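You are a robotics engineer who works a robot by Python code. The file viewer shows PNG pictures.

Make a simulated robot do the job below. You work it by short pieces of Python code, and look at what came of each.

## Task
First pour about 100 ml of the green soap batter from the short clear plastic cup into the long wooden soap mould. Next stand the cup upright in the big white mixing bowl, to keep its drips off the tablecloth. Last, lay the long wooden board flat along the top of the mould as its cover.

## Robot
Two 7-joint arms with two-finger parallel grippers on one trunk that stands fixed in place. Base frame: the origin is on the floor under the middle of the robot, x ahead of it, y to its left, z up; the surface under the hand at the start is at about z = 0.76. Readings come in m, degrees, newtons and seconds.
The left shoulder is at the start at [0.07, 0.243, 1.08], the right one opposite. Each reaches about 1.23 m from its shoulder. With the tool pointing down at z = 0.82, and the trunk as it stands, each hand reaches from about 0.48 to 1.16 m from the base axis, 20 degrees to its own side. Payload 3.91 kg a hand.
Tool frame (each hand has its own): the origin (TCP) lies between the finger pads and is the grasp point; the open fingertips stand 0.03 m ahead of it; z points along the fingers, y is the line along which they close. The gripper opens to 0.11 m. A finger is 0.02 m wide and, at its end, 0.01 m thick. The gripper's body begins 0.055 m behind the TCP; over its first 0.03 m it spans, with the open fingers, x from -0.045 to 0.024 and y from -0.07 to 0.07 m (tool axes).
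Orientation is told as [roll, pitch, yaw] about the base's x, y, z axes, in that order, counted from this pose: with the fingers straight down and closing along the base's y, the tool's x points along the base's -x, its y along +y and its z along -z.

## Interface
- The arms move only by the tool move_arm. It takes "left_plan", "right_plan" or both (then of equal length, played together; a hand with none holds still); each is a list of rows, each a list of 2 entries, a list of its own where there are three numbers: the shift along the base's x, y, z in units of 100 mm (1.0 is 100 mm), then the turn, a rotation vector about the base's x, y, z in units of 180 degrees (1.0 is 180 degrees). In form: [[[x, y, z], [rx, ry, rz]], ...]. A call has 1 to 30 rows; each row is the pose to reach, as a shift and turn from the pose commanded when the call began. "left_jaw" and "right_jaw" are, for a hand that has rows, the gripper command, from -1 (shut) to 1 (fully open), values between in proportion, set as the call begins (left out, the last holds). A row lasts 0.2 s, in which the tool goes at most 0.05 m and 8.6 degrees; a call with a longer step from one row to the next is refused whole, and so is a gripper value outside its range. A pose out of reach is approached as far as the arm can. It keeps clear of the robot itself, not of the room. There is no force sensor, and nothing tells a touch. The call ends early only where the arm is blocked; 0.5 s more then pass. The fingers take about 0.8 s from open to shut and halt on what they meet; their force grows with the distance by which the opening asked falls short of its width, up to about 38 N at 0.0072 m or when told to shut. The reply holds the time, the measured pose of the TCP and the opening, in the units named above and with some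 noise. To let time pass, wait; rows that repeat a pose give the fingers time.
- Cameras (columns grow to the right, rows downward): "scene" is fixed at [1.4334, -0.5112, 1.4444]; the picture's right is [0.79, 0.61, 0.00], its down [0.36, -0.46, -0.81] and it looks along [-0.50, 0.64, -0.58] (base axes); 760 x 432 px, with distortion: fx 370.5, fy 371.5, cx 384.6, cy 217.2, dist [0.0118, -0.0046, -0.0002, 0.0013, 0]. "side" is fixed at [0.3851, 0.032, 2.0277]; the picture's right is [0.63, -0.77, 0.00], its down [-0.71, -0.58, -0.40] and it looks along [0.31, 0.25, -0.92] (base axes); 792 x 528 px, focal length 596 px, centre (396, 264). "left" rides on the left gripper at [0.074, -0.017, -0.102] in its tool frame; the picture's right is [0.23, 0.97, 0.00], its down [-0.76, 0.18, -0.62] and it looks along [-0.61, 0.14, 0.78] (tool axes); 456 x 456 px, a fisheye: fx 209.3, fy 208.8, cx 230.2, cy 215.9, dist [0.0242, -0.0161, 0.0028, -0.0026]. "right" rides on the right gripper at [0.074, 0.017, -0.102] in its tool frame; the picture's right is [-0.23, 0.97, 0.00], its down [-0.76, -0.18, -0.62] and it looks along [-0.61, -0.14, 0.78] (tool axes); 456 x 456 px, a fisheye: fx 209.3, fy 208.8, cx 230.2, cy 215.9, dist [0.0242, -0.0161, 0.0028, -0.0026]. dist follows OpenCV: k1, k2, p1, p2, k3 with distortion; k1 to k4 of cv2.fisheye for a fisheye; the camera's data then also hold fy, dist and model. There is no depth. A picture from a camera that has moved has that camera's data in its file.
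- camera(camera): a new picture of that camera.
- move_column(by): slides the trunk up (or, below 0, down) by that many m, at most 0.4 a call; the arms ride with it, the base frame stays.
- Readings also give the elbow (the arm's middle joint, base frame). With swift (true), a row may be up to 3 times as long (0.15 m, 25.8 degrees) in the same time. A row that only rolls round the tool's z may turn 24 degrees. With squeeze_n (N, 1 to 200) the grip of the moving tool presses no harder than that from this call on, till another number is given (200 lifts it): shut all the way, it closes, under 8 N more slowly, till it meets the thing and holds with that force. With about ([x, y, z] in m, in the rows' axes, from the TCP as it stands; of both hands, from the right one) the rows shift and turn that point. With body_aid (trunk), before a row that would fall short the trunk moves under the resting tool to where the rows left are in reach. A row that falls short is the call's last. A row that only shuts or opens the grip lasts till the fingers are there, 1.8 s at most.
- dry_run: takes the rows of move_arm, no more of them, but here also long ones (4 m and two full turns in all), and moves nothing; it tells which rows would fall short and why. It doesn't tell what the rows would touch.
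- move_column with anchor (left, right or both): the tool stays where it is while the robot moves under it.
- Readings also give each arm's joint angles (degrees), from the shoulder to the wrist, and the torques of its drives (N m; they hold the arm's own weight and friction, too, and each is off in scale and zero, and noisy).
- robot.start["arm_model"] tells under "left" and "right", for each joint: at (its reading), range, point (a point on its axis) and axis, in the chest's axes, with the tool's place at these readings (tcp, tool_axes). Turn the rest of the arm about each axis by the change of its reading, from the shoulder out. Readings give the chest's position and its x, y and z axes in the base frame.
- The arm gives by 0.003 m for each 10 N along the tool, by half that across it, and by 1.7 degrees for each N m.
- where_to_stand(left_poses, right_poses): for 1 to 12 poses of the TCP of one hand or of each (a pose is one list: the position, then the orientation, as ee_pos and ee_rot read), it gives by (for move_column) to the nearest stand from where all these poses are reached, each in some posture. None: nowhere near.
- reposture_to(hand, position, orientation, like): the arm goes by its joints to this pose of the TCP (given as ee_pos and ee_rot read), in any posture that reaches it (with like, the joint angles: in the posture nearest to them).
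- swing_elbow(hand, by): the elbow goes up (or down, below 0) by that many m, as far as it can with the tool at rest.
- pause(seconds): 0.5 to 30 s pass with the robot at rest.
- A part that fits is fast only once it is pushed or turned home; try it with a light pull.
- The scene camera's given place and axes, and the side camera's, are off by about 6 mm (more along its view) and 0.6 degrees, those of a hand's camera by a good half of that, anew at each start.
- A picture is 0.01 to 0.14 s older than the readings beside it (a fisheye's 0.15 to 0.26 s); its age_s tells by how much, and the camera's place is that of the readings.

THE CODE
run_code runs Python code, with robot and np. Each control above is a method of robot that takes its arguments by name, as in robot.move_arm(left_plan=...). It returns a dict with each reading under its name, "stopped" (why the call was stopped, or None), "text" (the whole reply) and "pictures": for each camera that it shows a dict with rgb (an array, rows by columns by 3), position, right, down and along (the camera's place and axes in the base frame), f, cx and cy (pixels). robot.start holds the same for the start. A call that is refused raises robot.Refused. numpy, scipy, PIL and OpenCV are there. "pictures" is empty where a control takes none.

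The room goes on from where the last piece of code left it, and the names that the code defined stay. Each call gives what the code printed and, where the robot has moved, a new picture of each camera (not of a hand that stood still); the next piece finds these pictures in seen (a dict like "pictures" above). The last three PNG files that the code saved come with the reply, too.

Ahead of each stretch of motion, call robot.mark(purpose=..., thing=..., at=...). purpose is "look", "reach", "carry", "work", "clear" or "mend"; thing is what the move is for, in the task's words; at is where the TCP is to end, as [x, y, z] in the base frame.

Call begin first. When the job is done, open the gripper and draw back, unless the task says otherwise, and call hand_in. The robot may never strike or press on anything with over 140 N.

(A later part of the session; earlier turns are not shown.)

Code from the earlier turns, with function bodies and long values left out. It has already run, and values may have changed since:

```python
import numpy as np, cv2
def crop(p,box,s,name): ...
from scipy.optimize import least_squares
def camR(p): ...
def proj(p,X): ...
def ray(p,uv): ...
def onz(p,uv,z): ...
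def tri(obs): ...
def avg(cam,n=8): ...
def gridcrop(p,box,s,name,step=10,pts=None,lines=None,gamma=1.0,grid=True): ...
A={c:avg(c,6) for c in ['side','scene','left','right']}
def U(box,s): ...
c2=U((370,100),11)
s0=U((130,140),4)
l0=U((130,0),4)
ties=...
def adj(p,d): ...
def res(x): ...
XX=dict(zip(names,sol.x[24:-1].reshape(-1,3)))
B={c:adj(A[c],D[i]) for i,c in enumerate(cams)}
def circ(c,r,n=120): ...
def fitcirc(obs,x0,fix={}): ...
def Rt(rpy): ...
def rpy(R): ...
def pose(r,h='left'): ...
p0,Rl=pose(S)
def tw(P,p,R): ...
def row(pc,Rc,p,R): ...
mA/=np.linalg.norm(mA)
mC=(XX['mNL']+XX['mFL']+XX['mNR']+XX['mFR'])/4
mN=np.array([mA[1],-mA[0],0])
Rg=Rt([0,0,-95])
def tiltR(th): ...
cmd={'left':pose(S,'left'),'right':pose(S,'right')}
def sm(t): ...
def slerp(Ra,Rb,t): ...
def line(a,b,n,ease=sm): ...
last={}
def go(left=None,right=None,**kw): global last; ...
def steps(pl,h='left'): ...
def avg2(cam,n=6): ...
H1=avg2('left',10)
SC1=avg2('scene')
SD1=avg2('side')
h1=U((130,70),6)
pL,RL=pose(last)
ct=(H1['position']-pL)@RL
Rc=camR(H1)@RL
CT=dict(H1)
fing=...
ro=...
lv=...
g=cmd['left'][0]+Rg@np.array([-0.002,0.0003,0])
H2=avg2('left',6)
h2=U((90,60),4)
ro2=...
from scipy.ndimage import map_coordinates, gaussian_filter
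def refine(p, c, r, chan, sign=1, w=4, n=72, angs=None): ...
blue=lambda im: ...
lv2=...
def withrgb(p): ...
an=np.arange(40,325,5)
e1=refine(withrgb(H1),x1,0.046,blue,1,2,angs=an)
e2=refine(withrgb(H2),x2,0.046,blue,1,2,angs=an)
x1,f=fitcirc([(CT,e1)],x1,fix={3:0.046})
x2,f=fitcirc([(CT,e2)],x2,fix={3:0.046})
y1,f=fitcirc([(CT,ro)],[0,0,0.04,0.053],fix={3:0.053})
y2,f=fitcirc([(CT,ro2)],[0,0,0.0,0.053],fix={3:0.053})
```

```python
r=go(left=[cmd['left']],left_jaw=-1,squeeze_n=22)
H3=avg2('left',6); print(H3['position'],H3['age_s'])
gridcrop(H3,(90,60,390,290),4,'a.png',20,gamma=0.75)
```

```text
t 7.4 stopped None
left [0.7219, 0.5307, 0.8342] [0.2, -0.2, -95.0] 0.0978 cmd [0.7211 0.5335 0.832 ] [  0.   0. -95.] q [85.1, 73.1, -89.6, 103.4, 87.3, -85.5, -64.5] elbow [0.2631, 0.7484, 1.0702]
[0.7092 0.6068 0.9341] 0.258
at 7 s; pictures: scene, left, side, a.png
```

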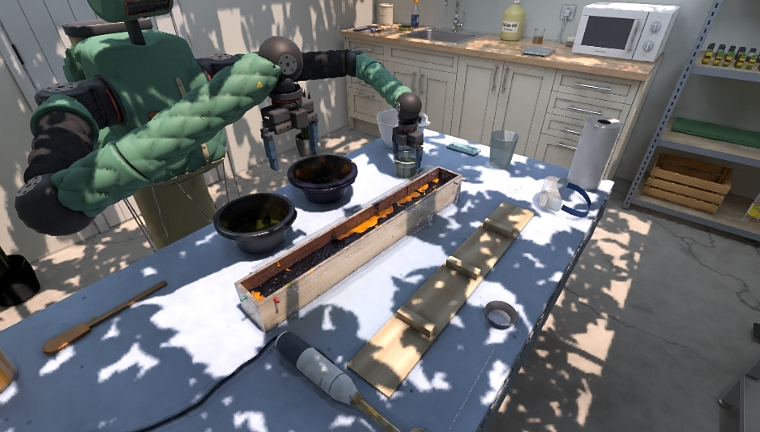

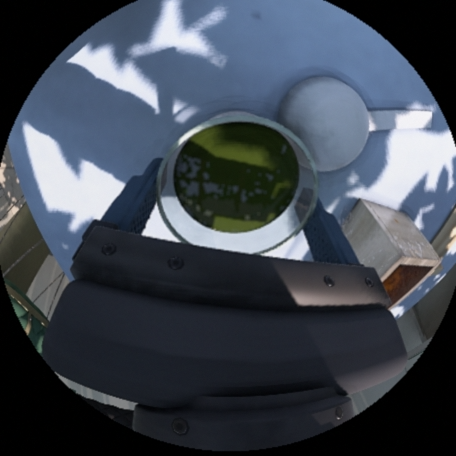

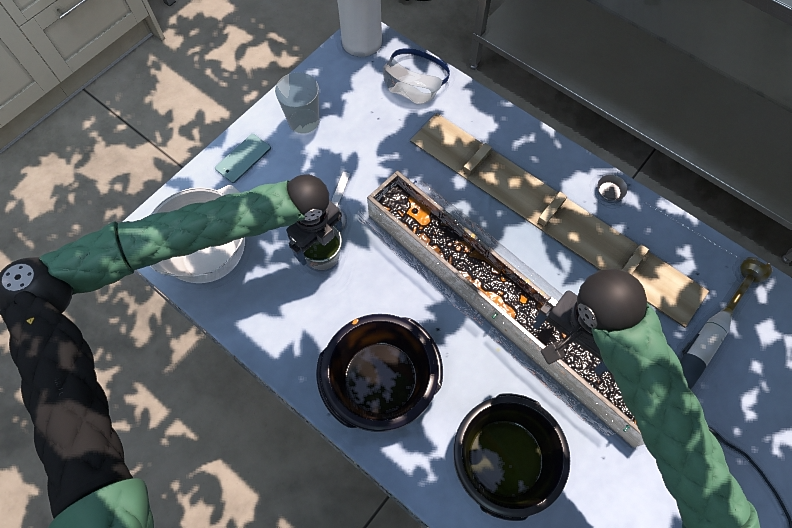

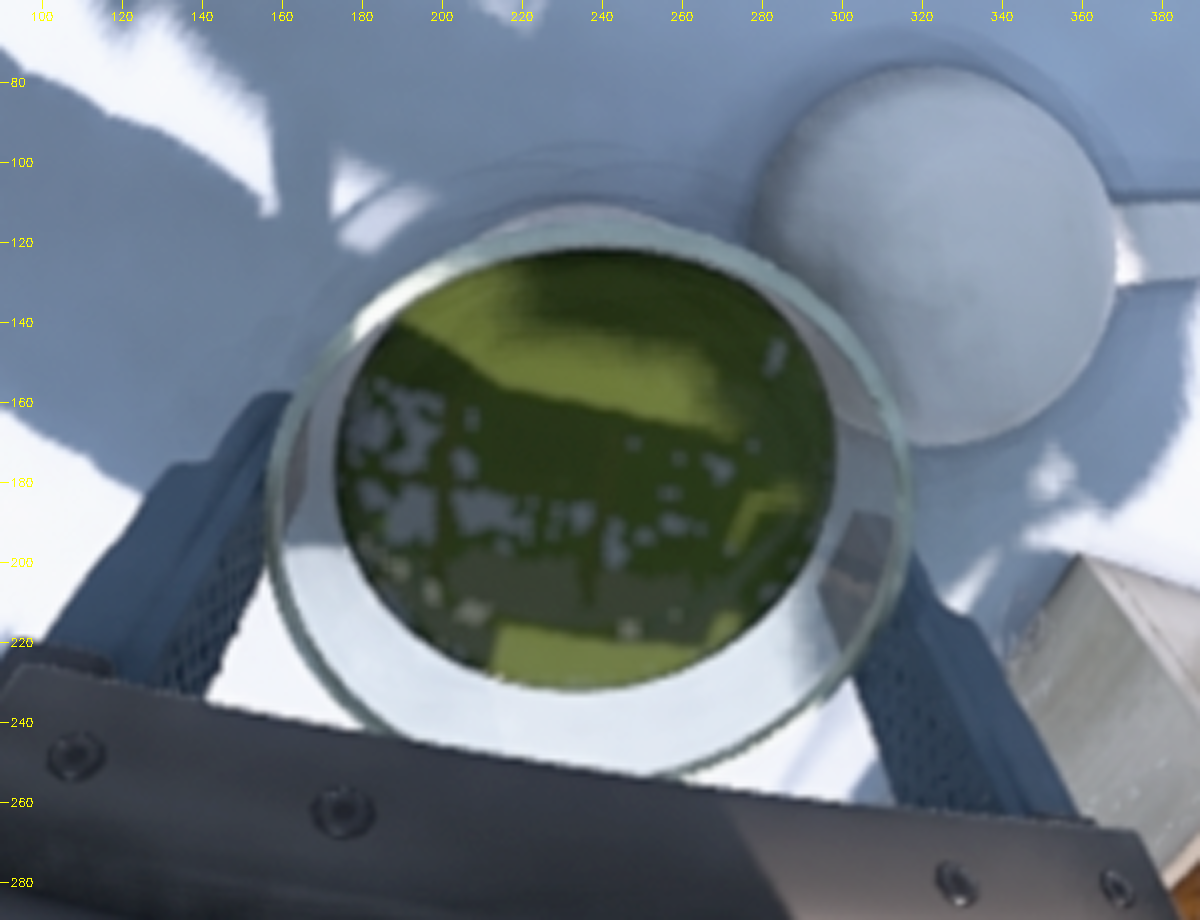

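```python
x3=x2.copy()
e3=refine(withrgb(H3),x3,0.0452,blue,1,4,angs=np.arange(0,360,10))
e2b=refine(withrgb(H2),x3,0.046,blue,1,4,angs=np.arange(0,360,10))
for nm,e in (('H2',e2b),('H3',e3)):
    P=np.array([onz(CT,uv,x2[2]) for uv in e])-np.r_[x2[:2],0]
    print(nm,[(int(round(np.degrees(np.arctan2(q[1],q[0])))),round(1000*np.hypot(q[0],q[1]),1)) for q in P])
SC3=avg2('scene'); SD3=avg2('side')
gridcrop(SC3,(375,120,445,185),14,'c.png',10,gamma=0.75)
im=np.stack([H2['rgb'][...,1],H3['rgb'][...,1],H3['rgb'][...,1]],-1)
gridcrop({'rgb':im},(90,60,390,290),4,'a.png',20,gamma=0.75)
```

```text
H2 [(0, np.float64(44.4)), (10, np.float64(45.1)), (20, np.float64(46.1)), (30, np.float64(46.1)), (40, np.float64(46.2)), (50, np.float64(46.1)), (60, np.float64(46.1)), (70, np.float64(46.0)), (80, np.float64(45.9)), (90, np.float64(45.7)), (100, np.float64(46.1)), (110, np.float64(45.8)), (120, np.float64(45.9)), (130, np.float64(46.1)), (140, np.float64(45.9)), (150, np.float64(45.9)), (160, np.float64(46.0)), (170, np.float64(46.1)), (-180, np.float64(45.9)), (-170, np.float64(45.7)), (-160, np.float64(46.0)), (-150, np.float64(45.9)), (-140, np.float64(46.0)), (-130, np.float64(46.0)), (-120, np.float64(46.1)), (-110, np.float64(46.0)), (-100, np.float64(46.1)), (-90, np.float64(46.1)), (-80, np.float64(46.1)), (-70, np.float64(46.0)), (-60, np.float64(47.5)), (-50, np.float64(46.1)), (-40, np.float64(45.1)), (-30, np.float64(44.2)), (-20, np.float64(43.8)), (-10, np.float64(43.9))]
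H3 [(0, np.float64(44.2)), (10, np.float64(44.8)), (20, np.float64(45.7)), (30, np.float64(45.5)), (40, np.float64(45.2)), (50, np.float64(44.8)), (60, np.float64(44.5)), (70, np.float64(44.3)), (80, np.float64(44.2)), (90, np.float64(44.1)), (100, np.float64(44.3)), (110, np.float64(44.6)), (120, np.float64(44.9)), (130, np.float64(45.6)), (140, np.float64(46.0)), (150, np.float64(46.5)), (160, np.float64(46.7)), (170, np.float64(47.3)), (180, np.float64(47.3)), (-170, np.float64(47.2)), (-160, np.float64(47.1)), (-150, np.float64(46.5)), (-140, np.float64(46.1)), (-130, np.float64(45.7)), (-120, np.float64(45.4)), (-110, np.float64(45.0)), (-100, np.float64(44.6)), (-90, np.float64(44.6)), (-80, np.float64(44.6)), (-70, np.float64(44.5)), (-60, np.float64(46.2)), (-50, np.float64(45.1)), (-40, np.float64(44.2)), (-30, np.float64(43.7)), (-20, np.float64(43.4)), (-10, np.float64(43.6))]
at 7 s; pictures: c.png, a.png
```

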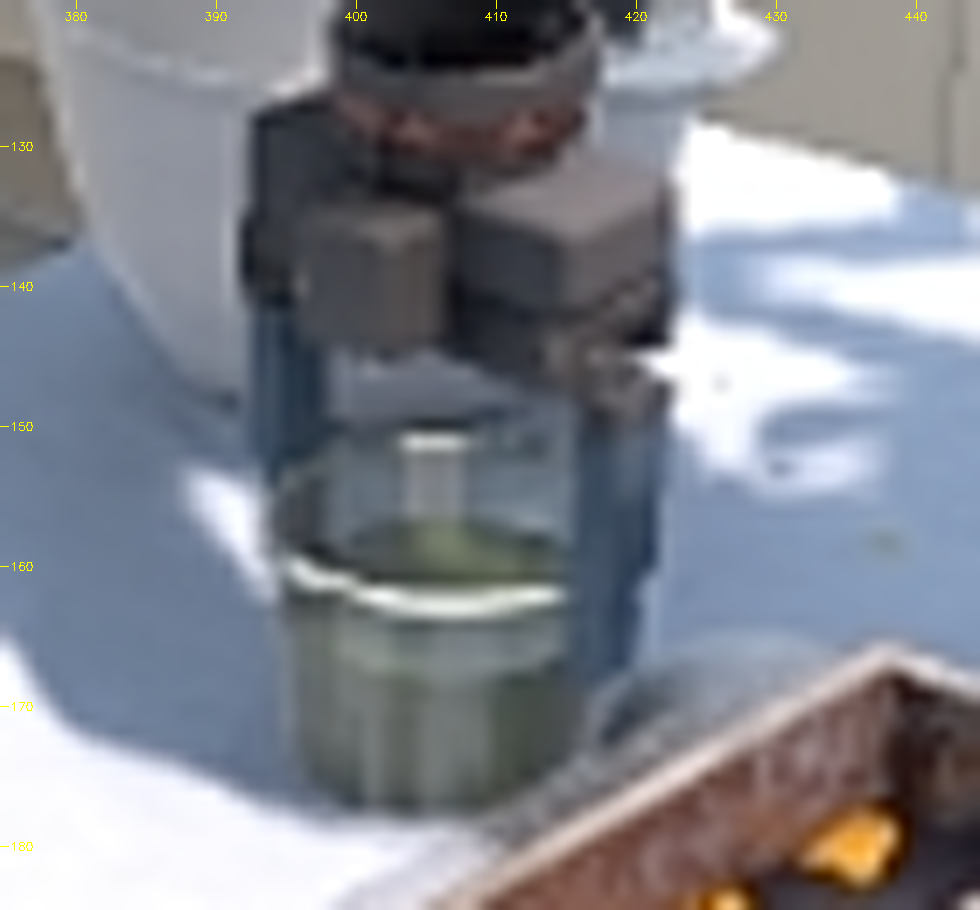

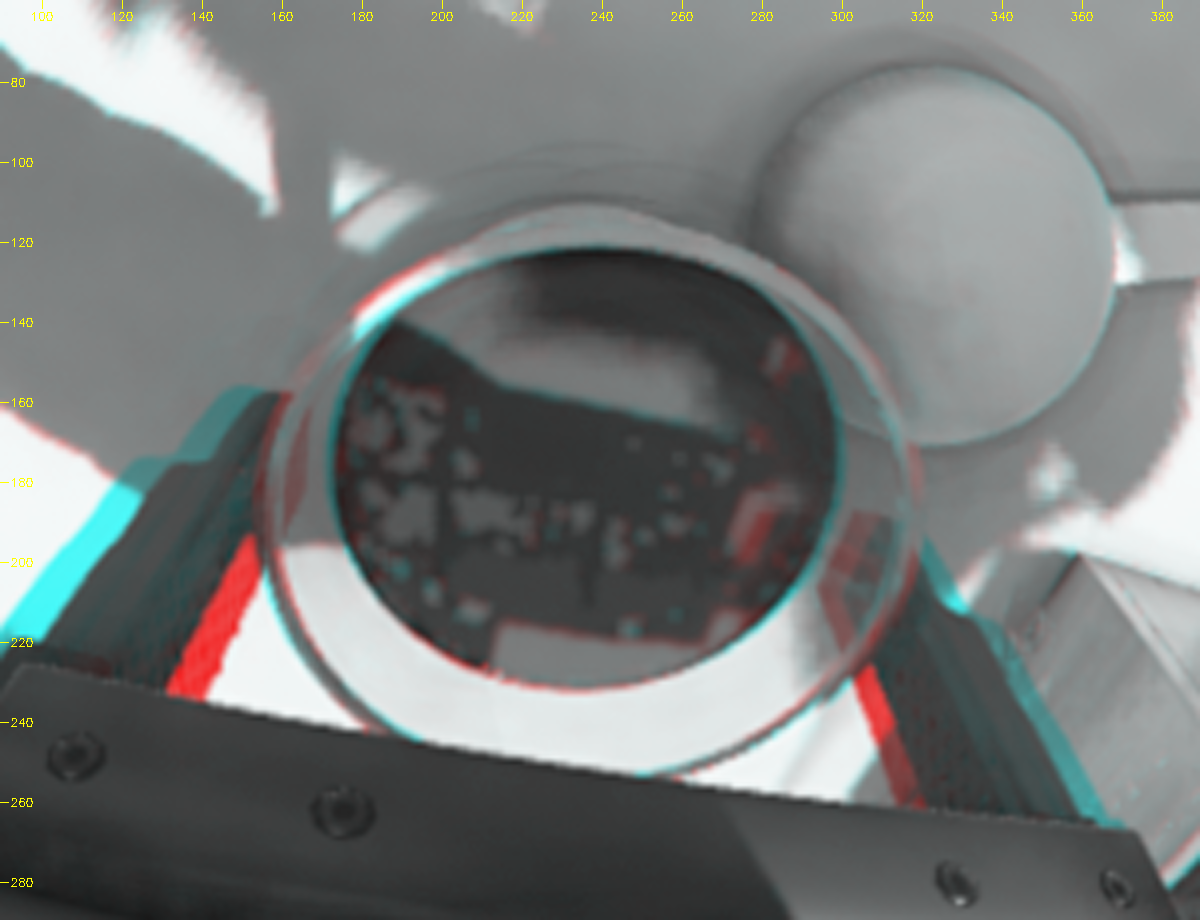

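```python
gridcrop(H1,(20,0,456,300),3,'a.png',20,gamma=0.8)
gridcrop(H3,(20,0,456,300),3,'b.png',20,gamma=0.8)
```

```text
at 7 s; pictures: a.png, b.png
```

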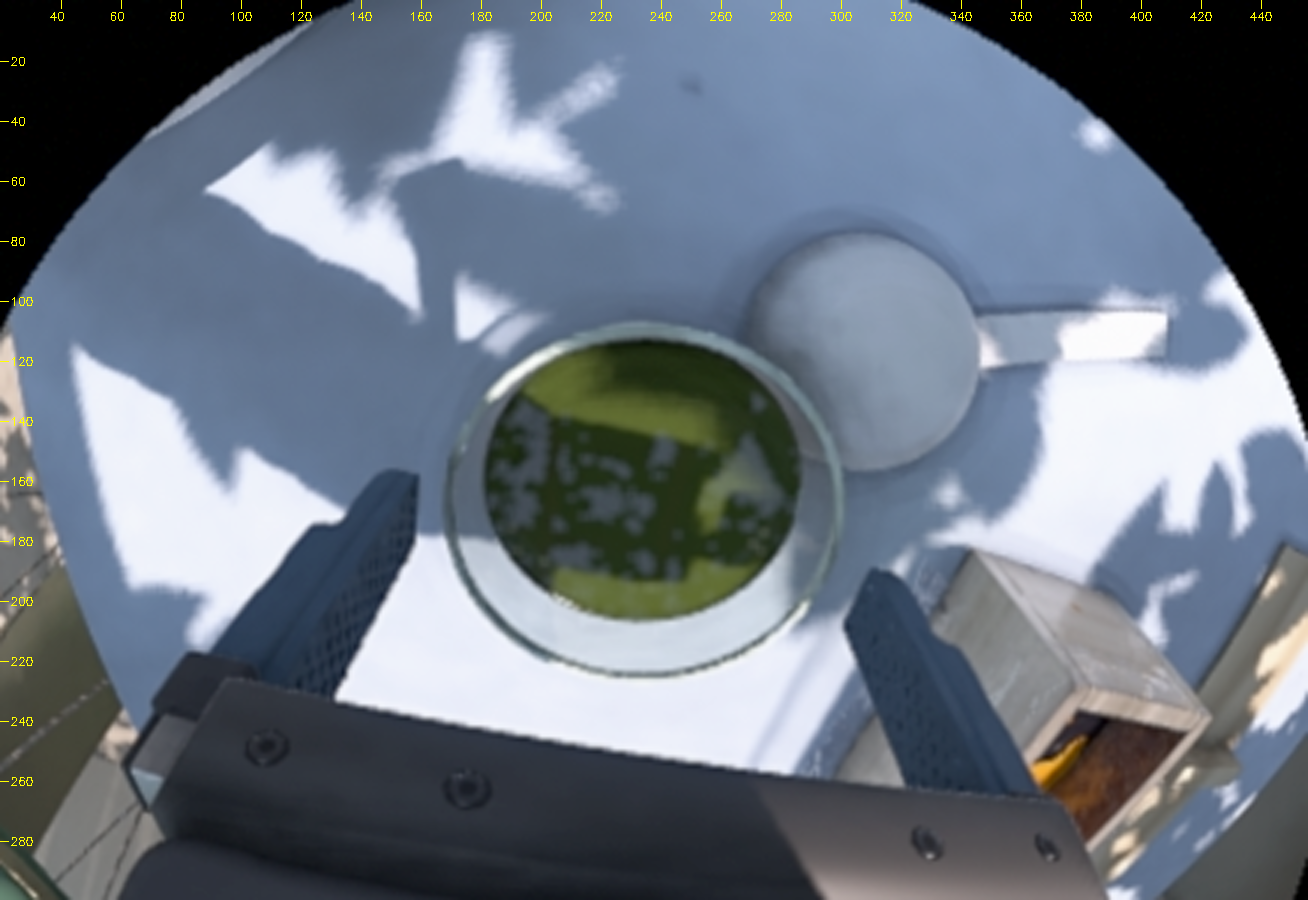

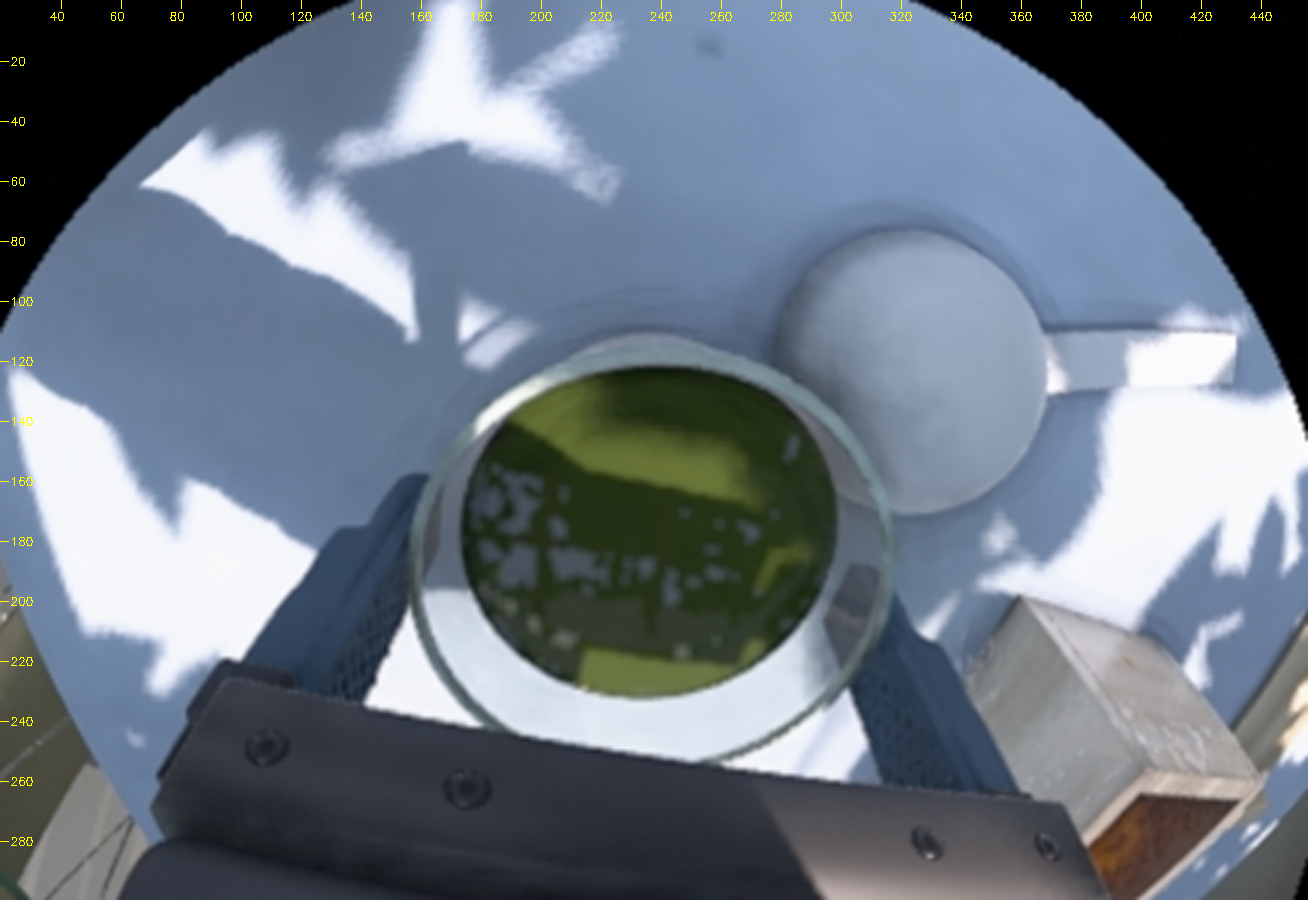

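```python
w=U((20,0),3)
m13=[((205,190),(139,185)),((74,345),(11,372)),((691,86),(708,46)),((455,158),(462,141)),((418,322),(416,341)),((246,448),(188,479)),((972,548),(1022,594)),((949,493),(999,538)),((1168,310),(1237,332)),((1166,359),(1234,383)),((228,495),(171,537))]
def fit_motion(Ha,Hb,ms,z=0.758):
    def rs(d):
        q=adj(Hb,d); return np.concatenate([proj(q,onz(Ha,w(*a),z))[0]-w(*b) for a,b in ms]+[d[3:]/np.radians(0.15)])
    s=least_squares(rs,np.zeros(6),x_scale=0.01); return s.x,s.fun
H1c=dict(H1); H1c['position']=H1['position']+RL@np.array([-0.004,-0.0034,0.004])
H3c=dict(H3); H3c['position']=H3['position']+RL@np.array([-0.004,-0.0034,0.004])
d,f=fit_motion(H1c,H3c,m13); print((d[:3]*1000).round(1),np.degrees(d[3:]).round(2),f.round(1))
print('reading move',H3['position']-H1['position'])
print('mould corners from H1',onz(H1c,w(972,548),0.757),onz(H1c,w(1082,687),0.849),onz(H1c,w(1211,718),0.849), XX['mNL'],XX['mFL'])
print(tri([(H1c,w(1082,687)),(B['side'],ties['mNL']['side']),(B['scene'],ties['mNL']['scene'])]))
print(tri([(H1c,w(972,548)),(B['side'],ties['mNLb']['side'])]))
print(tri([(H1c,w(691,86)),(B['side'],s0(610,337)),(B['scene'],c2(668,587))]))
```

```text
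[-6.5 -2.   5.2] [ 0.15 -0.32  0.02] [ 2.7  0.2  1.3 -1.4  5.9  2.1 -8.6 -1.6 -7.7 -1.8  4.4  1.6  0.5 -0.3
  1.8 -1.1 -0.2  0.7 -0.7  1.4  4.6 -0.4  1.  -2.1  0.1]
reading move [-1.00e-04 -9.00e-04 -4.44e-02]
mould corners from H1 [0.86805201 0.50790132 0.757     ] [0.86814098 0.50955821 0.849     ] [0.96279961 0.5021209  0.849     ] [0.86681069 0.51462452 0.84933413] [0.96376204 0.50668773 0.84932117]
(array([0.86699006, 0.51267333, 0.8497799 ]), [array([ 1.2, -2. ]), array([0.9, 0. ]), array([-0.5, -0.3])])
(array([0.86246001, 0.51035213, 0.76324926]), [array([-0.7,  0.1]), array([ 0. , -0.4])])
(array([0.72314167, 0.65492733, 0.79188825]), [array([11.9, -7.5]), array([ 0.4, -6.5]), array([-6.4,  2.2])])
at 7 s; pictures: none, as the robot has not moved
```

```python
solid=[((691,86),(708,46),0.758),((972,548),(1022,594),0.758),((1168,310),(1237,332),0.762),((1166,359),(1234,383),0.762),((1082,687),(1140,772),0.849),((1211,718),(1258,778),0.849),((982,311),(1045,330),0.762),((982,369),(1049,394),0.762)]
def rs(d):
    q=adj(H3c,d); return np.concatenate([proj(q,onz(H1c,w(*a),z))[0]-w(*b) for a,b,z in solid]+[d[3:]/np.radians(0.1)])
s=least_squares(rs,np.zeros(6),x_scale=0.01); print((s.x[:3]*1000).round(1),np.degrees(s.x[3:]).round(2),s.fun.round(1))
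print(onz(H1c,w(691,86),0.758),onz(H3c,w(708,46),0.758),onz(B['side'],s0(610,337),0.758),onz(B['left'],l0(520,481),0.758),onz(B['scene'],c2(668,587),0.758))
sa=[w(*p) for p in [(750,320),(775,265),(860,231),(940,260),(980,340),(960,420),(900,466),(860,471)]]
sb=[w(*p) for p in [(780,330),(812,265),(905,229),(1000,265),(1048,365),(1020,450),(960,502),(915,515)]]
print(fitcirc([(H1c,sa)],[0.79,0.58,0.76,0.044],fix={2:0.762})[0],fitcirc([(H3c,sb)],[0.79,0.58,0.76,0.044],fix={2:0.762})[0])
def vol(th,rt,rb,H,dl=0):
    # volume kept when tilted th deg, surface dl below the lip (cup axis measure)
    zs=(np.arange(800)+0.5)/800*H; r=rb+(rt-rb)*zs/H; t=np.tan(np.radians(max(th,1e-6)))
    x=rt-((H-dl)-zs)/t; u=np.clip(x/r,-1,1)
    return (r*r*(np.arccos(u)-u*np.sqrt(1-u*u))).sum()*H/800*1e6
from scipy.optimize import brentq
for rt,rb,H,fb in [(0.0490,0.040,0.070,0.0225),(0.0490,0.040,0.070,0.021),(0.0490,0.040,0.070,0.024),(0.048,0.040,0.070,0.0225),(0.050,0.040,0.070,0.0225)]:
    V0=vol(0,rt,rb,H,fb); a=brentq(lambda t:vol(t,rt,rb,H)-V0,1,80); b=brentq(lambda t:vol(t,rt,rb,H)-V0+100,1,80)
    print(rt,fb,'V0',round(V0),'onset',round(a,1),'end',round(b,1),'ml/deg',round(vol(b-.5,rt,rb,H)-vol(b+.5,rt,rb,H),1))
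```

```text
[-1.2 -1.5  4.2] [-0.04 -0.   -0.  ] [ 0.5  0.5 -1.5 -0.2 -0.2 -0.1 -0.7  0.9  1.9 -0.6  1.3  1.4  0.6 -0.8
 -1.9  0.3 -0.4 -0.  -0. ]
[0.71683885 0.65391031 0.758     ] [0.71729933 0.65462399 0.758     ] [0.71907557 0.66065665 0.758     ] [0.71814583 0.66032748 0.758     ] [0.69656316 0.74921506 0.758     ]
[0.79234783 0.57520356 0.762      0.04468454] [0.79175962 0.57684165 0.762      0.04416689]
0.049 0.0225 V0 277 onset 25.3 end 39.3 ml/deg 7.8
0.049 0.021 V0 287 onset 23.8 end 38.0 ml/deg 7.8
0.049 0.024 V0 267 onset 26.8 end 40.5 ml/deg 7.6
0.048 0.0225 V0 273 onset 25.7 end 40.0 ml/deg 7.5
0.05 0.0225 V0 282 onset 24.9 end 38.5 ml/deg 8.0
at 7 s; pictures: none, as the robot has not moved
```

```python
def shift(Pa,Pb,box):
    a=Pa['rgb'].astype(np.float32); b=Pb['rgb'].astype(np.float32); s=8
    T=cv2.resize(a[box[1]:box[3],box[0]:box[2]],None,fx=s,fy=s,interpolation=cv2.INTER_CUBIC)
    I=cv2.resize(b[box[1]-20:box[3]+20,box[0]-20:box[2]+20],None,fx=s,fy=s,interpolation=cv2.INTER_CUBIC)
    M=cv2.matchTemplate(I,T,cv2.TM_CCOEFF_NORMED); j,i=np.unravel_index(M.argmax(),M.shape); return i/s-20,j/s-20,M.max()
print(shift(SC1,SC3,(398,112,422,132)),shift(SC1,SC3,(397,80,423,110)))
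print(shift(SD1,SD3,(288,163,325,215)))
for dz in (0.08,0.19):
    a=np.array([0.7200,0.5335,0.8775+dz]); b=np.array([0.7212,0.5310,0.834+dz])
    print(dz,np.diff(proj(B['scene'],[a,b]),axis=0),np.diff(proj(B['side'],[a,b]),axis=0))
print(last['text'])
```

```text
(np.float64(-0.75), np.float64(11.625), np.float32(0.9434856)) (np.float64(-0.875), np.float64(12.25), np.float32(0.96536154))
(np.float64(3.875), np.float64(11.25), np.float32(0.8654762))
0.08 [[-0.58122483 11.92385144]] [[ 4.03850018 10.1187054 ]]
0.19 [[-0.63710089 13.10712182]] [[ 4.66575157 11.97544107]]
time_s: 7.4
left_ee_pos: [0.7219, 0.5307, 0.8342]
left_ee_rot: [0.2, -0.2, -95.0]
left_width: 0.0978
left_joint angles: [85.1, 73.1, -89.6, 103.4, 87.3, -85.5, -64.5]
left_joint torques: [30.76, 3.3, 19.3, 0.09, -0.12, 0.45, -0.09]
left_elbow: [0.2631, 0.7484, 1.0702]
right_ee_pos: [0.7777, -0.0176, 1.0839]
right_ee_rot: [-0.3, 0.1, 0.0]
right_width: 0.11
right_joint angles: [86.3, 24.0, -63.3, 95.1, 88.2, -115.2, 69.8]
right_joint torques: [66.02, -3.99, 20.04, -6.82, -0.49, -0.37, 0.34]
right_elbow: [0.5789, -0.4315, 1.0653]
left joints allow a turn about the tool's z of: [100.0, -230.0]
trunk travel left (down, up): [-0.53, 0.41]
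chest position: [0.0105, 0.0037, 1.0842]
chest axes: [[1.0, 0.0, -0.0092], [-0.0001, 1.0, -0.0031], [0.0092, 0.0031, 1.0]]
at 7 s; pictures: none, as the robot has not moved
```

```python
from scipy.interpolate import CubicSpline
def bez(Pc,n,ease=sm):
    Pc=[np.array(p,float) for p in Pc]
    def f(t):
        Q=Pc
        while len(Q)>1: Q=[a*(1-t)+b*t for a,b in zip(Q[:-1],Q[1:])]
        return Q[0]
    ts=np.linspace(0,1,400); X=np.array([f(t) for t in ts]); s=np.r_[0,np.cumsum(np.linalg.norm(np.diff(X,axis=0),axis=1))]
    return [f(np.interp(ease((i+1)/n)*s[-1],s,ts)) for i in range(n)]
lipT=np.array([0.050,0,0.003])
lip0=mC+mA*0.255; 
def pourpose(th):
    R=tiltR(th); z=np.interp(th,[0,25,42],[0.943,0.924,0.915]); L=np.r_[lip0[:2],z]
    return L-R@lipT,R
pa=cmd['left'][0]; pb=pourpose(0)[0]; print(pb)
path=bez([pa,pa+[0,0,0.13],pa+[0.01,-0.02,0.125],pb+[-0.05,0.07,0.005],pb],20)
for p in path: print(p.round(3), 'gap to mould wall',round(-((p-mC)@mN)-0.0485-0.046,3),'base z',round(p[2]-0.075,3))
robot.mark(purpose='carry',thing='short clear plastic cup',at=[float(v) for v in pb])
r=go(left=[(p,Rg) for p in path])
H4=avg2('left',6)
im=np.stack([H3['rgb'][...,1],H4['rgb'][...,1],H4['rgb'][...,1]],-1)
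gridcrop({'rgb':im},(90,60,390,290),4,'a.png',20,gamma=0.75)
gridcrop(H4,(90,0,390,290),4,'b.png',20,gamma=0.75)
```

```text
[0.8999827  0.33342035 0.946     ]
[0.721 0.533 0.835] gap to mould wall 0.101 base z 0.76
[0.721 0.533 0.842] gap to mould wall 0.101 base z 0.767
[0.721 0.533 0.853] gap to mould wall 0.101 base z 0.778
[0.722 0.533 0.869] gap to mould wall 0.1 base z 0.794
[0.723 0.531 0.887] gap to mould wall 0.099 base z 0.812
[0.726 0.527 0.907] gap to mould wall 0.095 base z 0.832
[0.734 0.518 0.927] gap to mould wall 0.087 base z 0.852
[0.748 0.503 0.941] gap to mould wall 0.072 base z 0.866
[0.765 0.484 0.947] gap to mould wall 0.053 base z 0.872
[0.783 0.465 0.95 ] gap to mould wall 0.033 base z 0.875
[0.801 0.446 0.951] gap to mould wall 0.014 base z 0.876
[0.819 0.427 0.951] gap to mould wall -0.006 base z 0.876
[0.836 0.409 0.951] gap to mould wall -0.024 base z 0.876
[0.851 0.392 0.95 ] gap to mould wall -0.041 base z 0.875
[0.865 0.376 0.949] gap to mould wall -0.056 base z 0.874
[0.877 0.362 0.948] gap to mould wall -0.069 base z 0.873
[0.887 0.35  0.947] gap to mould wall -0.08 base z 0.872
[0.894 0.341 0.947] gap to mould wall -0.088 base z 0.872
[0.898 0.335 0.946] gap to mould wall -0.093 base z 0.871
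[0.9   0.333 0.946] gap to mould wall -0.094 base z 0.871
t 11.9 stopped None
left [0.8985, 0.332, 0.9476] [0.2, -0.3, -95.0] 0.0968 cmd [0.9    0.3334 0.946 ] [  0.   0. -95.] q [92.5, 46.2, -86.9, 84.1, 90.9, -94.3, -57.0] elbow [0.4751, 0.6069, 1.1049]
at 12 s; pictures: scene, left, side, a.png, b.png
```

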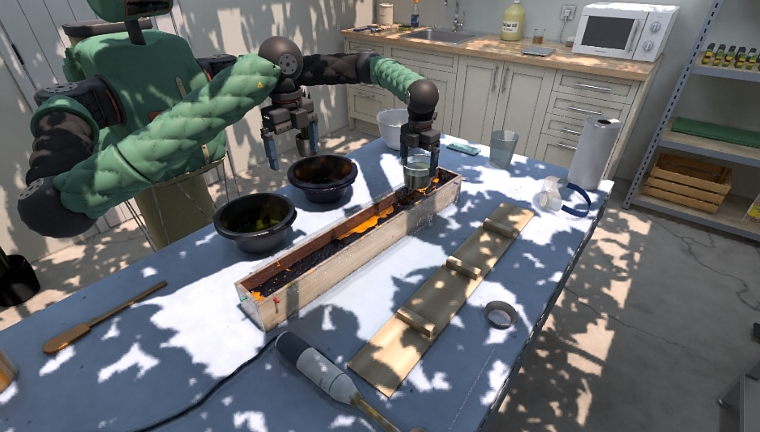

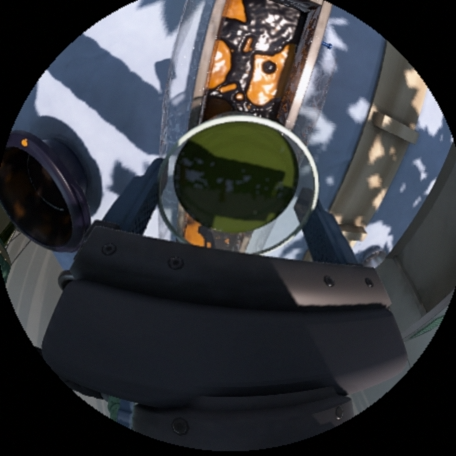

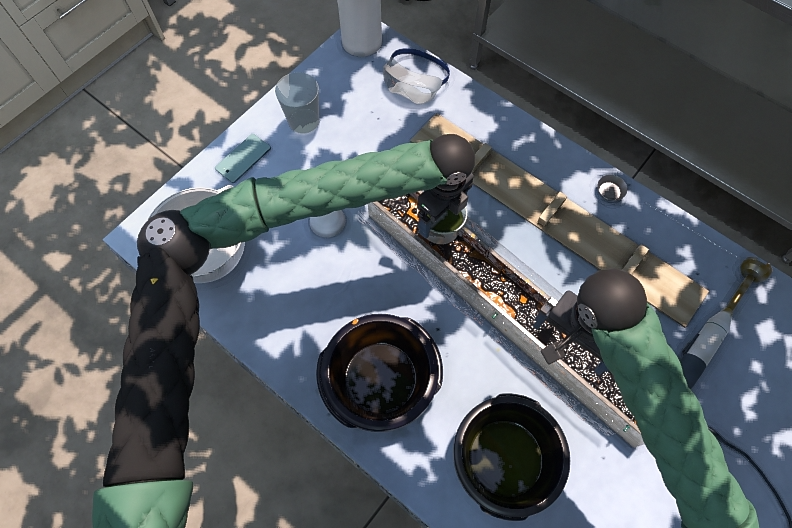

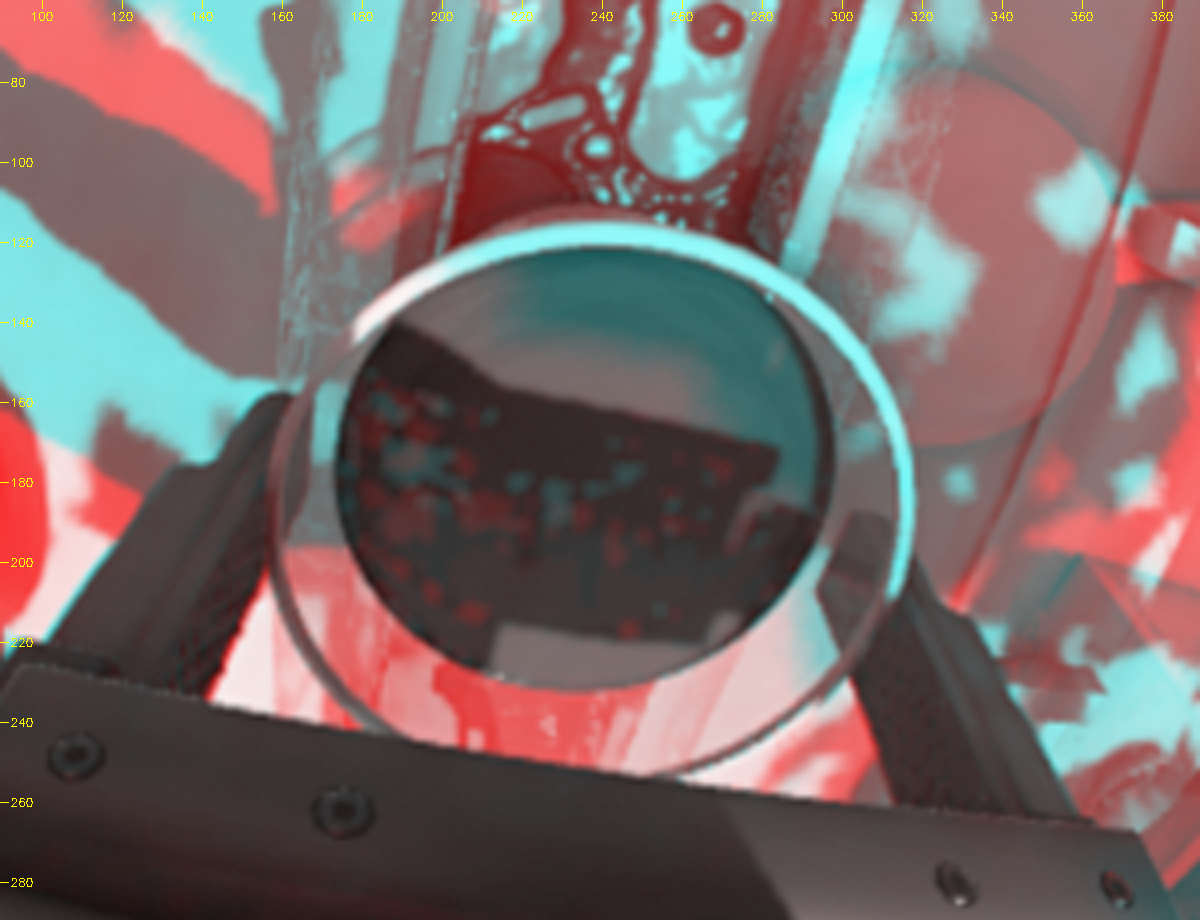

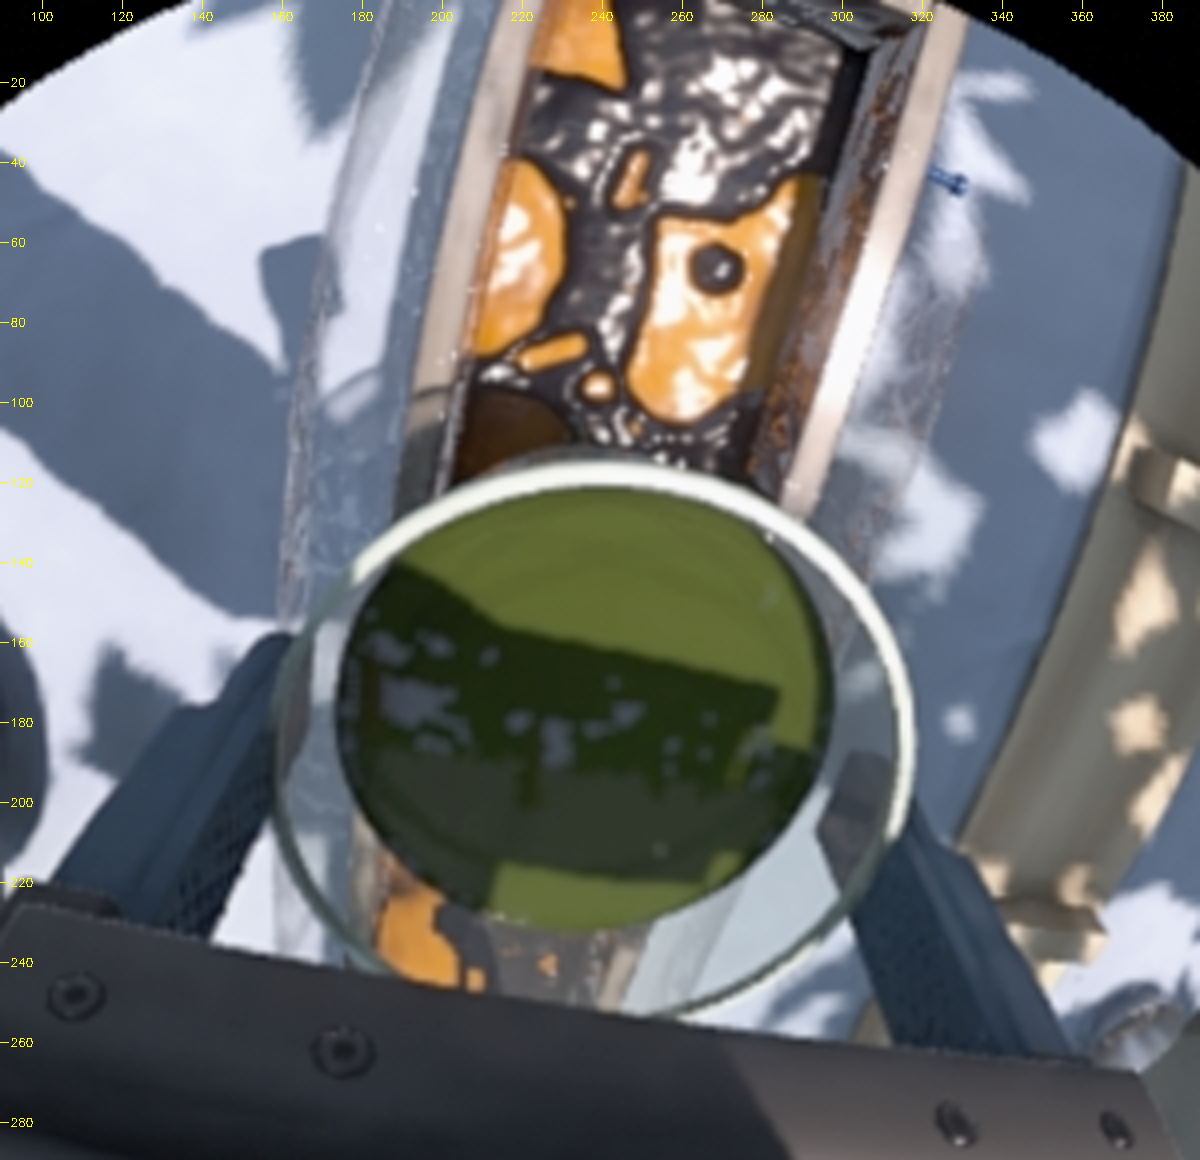

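```python
dCam=np.array([-0.004,-0.0034,0.004])
def corr(H,R): q=dict(H); q['position']=H['position']+R@dCam; return q
H4c=corr(H4,Rg); b4=U((90,0),4)
for nm,p in [('near outer',(503,0)),('near outer',(400,440)),('far outer',(967,20)),('far outer',(810,510)),('near in',(548,0)),('far in',(920,20)),('far in',(775,490))]:
    X=onz(H4c,b4(*p),0.849); print(nm,round((X-mC)@mN,4),round((X-mC)@mA,4))
print('tcp',(np.array(last['left_ee_pos'])-mC)@mN)
robot.mark(purpose='work',thing='green soap batter',at=[float(v) for v in pourpose(39)[0]])
def tiltplan(a,b,n,ease=sm): return [pourpose(a+(b-a)*ease((i+1)/n)) for i in range(n)]
```

```text
near outer -0.05 0.3408
near outer -0.0505 0.2325
far outer 0.0473 0.3741
far outer 0.0475 0.2389
near in -0.0409 0.3426
far in 0.0367 0.3677
far in 0.0375 0.2411
tcp -0.0014345498274480125
at 12 s; pictures: none, as the robot has not moved
```

```python
pl=tiltplan(0,24,10); pl+=[pl[-1]]
r=go(left=pl)
H5=avg2('left',6)
im=np.stack([H4['rgb'][...,1],H5['rgb'][...,1],H5['rgb'][...,1]],-1)
gridcrop({'rgb':im},(90,60,390,290),4,'a.png',20,gamma=0.75)
gridcrop(H5,(90,0,390,290),4,'b.png',20,gamma=0.75)
```

```text
t 14.2 stopped None
left [0.9009, 0.3365, 0.9487] [0.2, -23.9, -95.2] 0.0968 cmd [0.9005 0.3389 0.9478] [  0. -24. -95.] q [84.5, 49.5, -77.0, 80.7, 106.1, -86.8, -63.8] elbow [0.4482, 0.6337, 1.0685]
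at 14 s; pictures: scene, left, side, a.png, b.png
```

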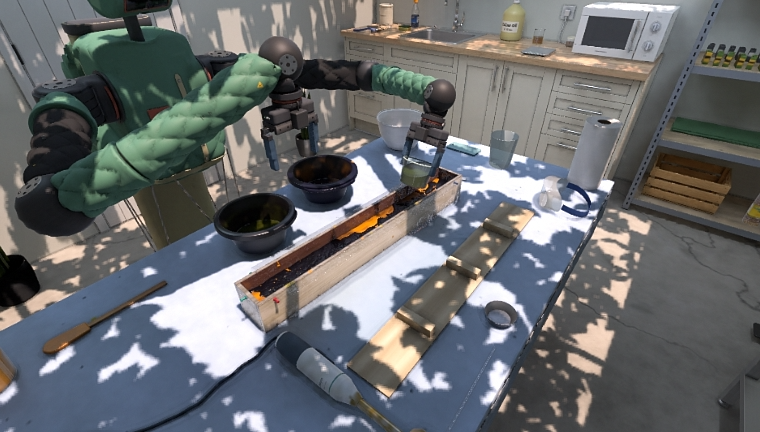

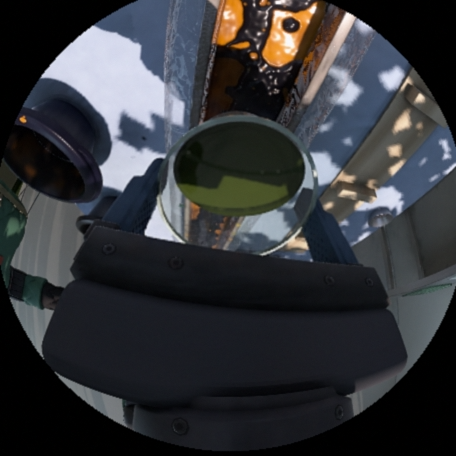

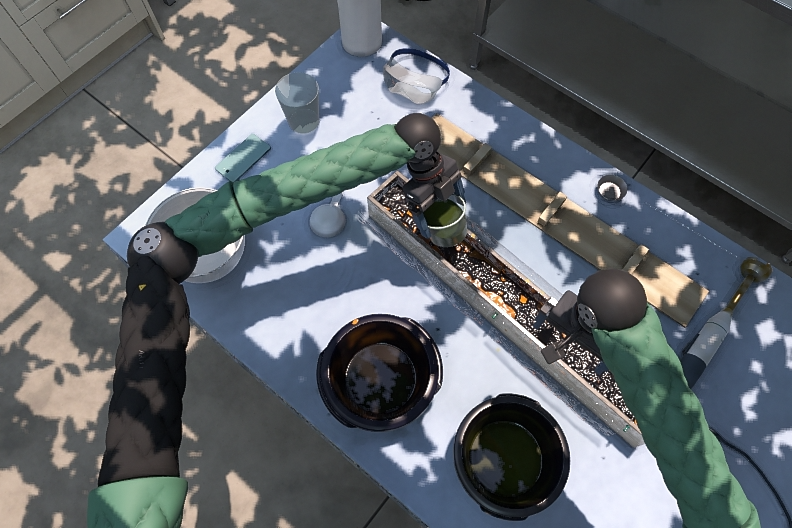

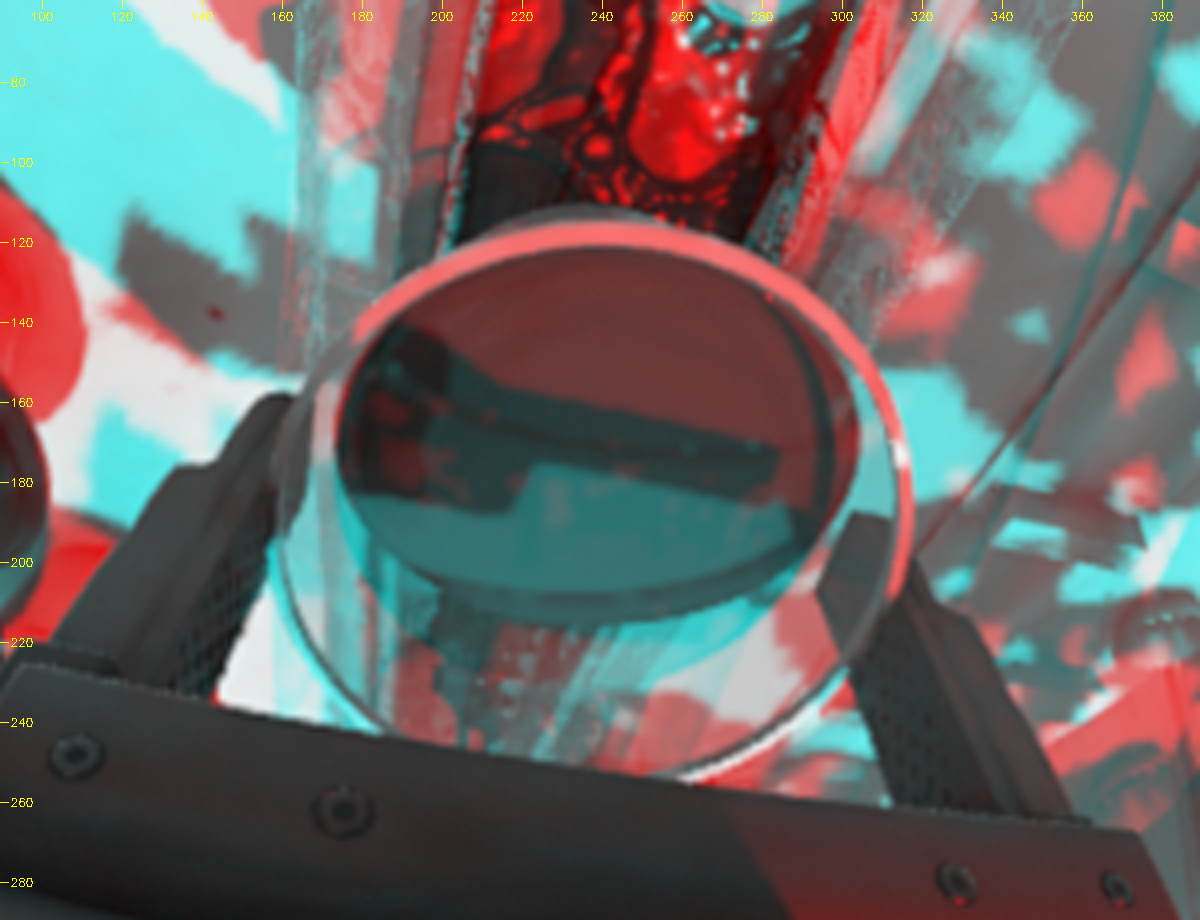

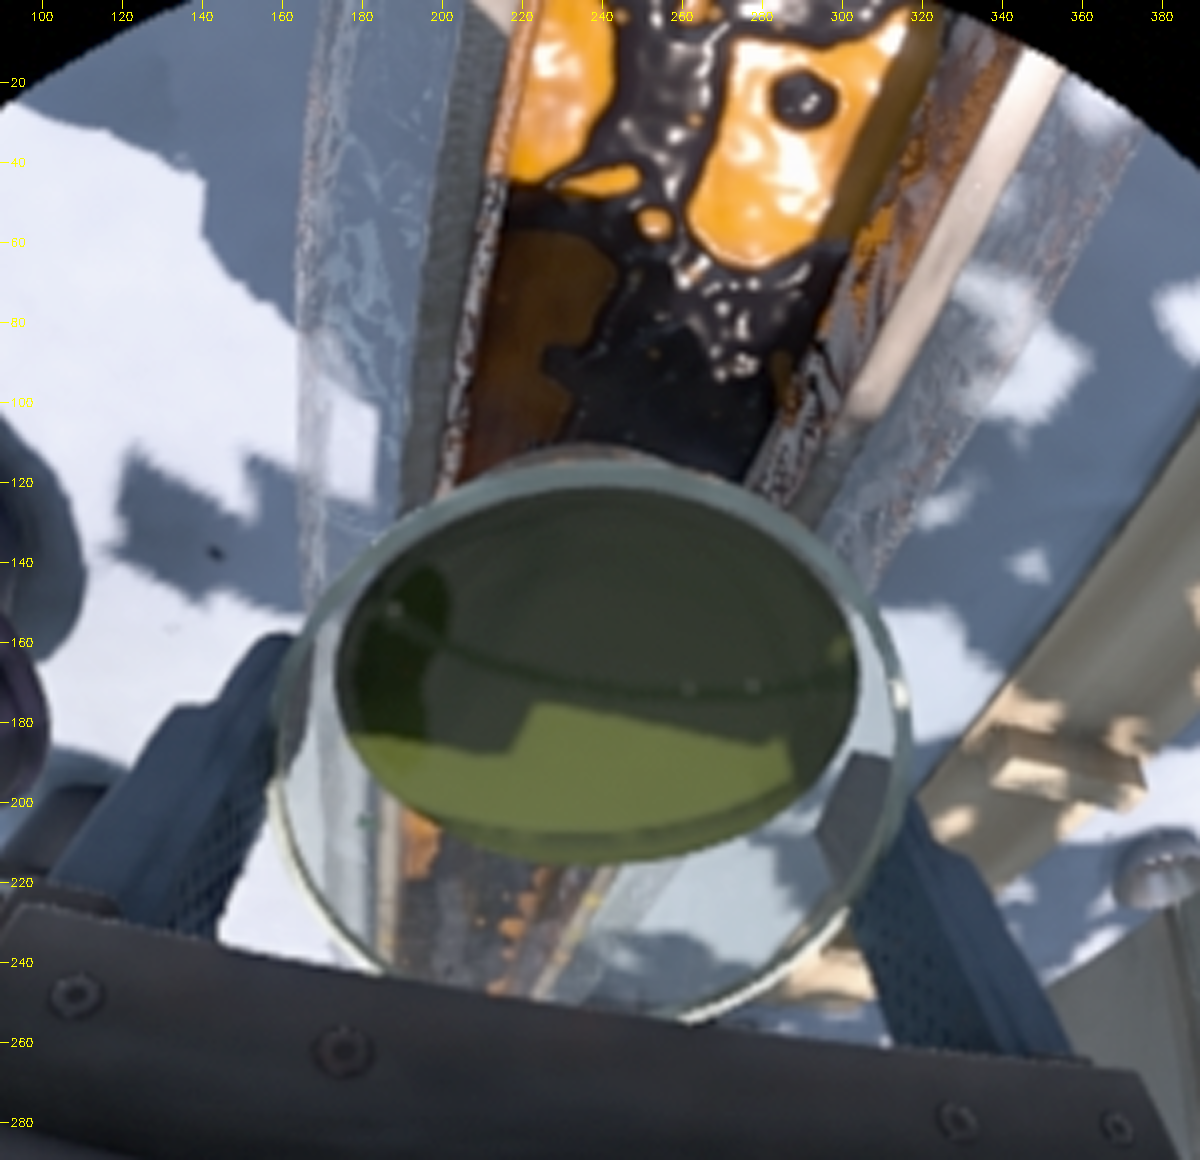

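```python
gridcrop(H5,(160,100,320,240),8,'a.png',10,gamma=0.7)
gridcrop(H4,(160,100,320,240),8,'b.png',10,gamma=0.7)
SC5=avg2('scene'); gridcrop(SC5,(390,140,460,205),14,'c.png',10,gamma=0.75)
```

```text
at 14 s; pictures: a.png, b.png, c.png
```

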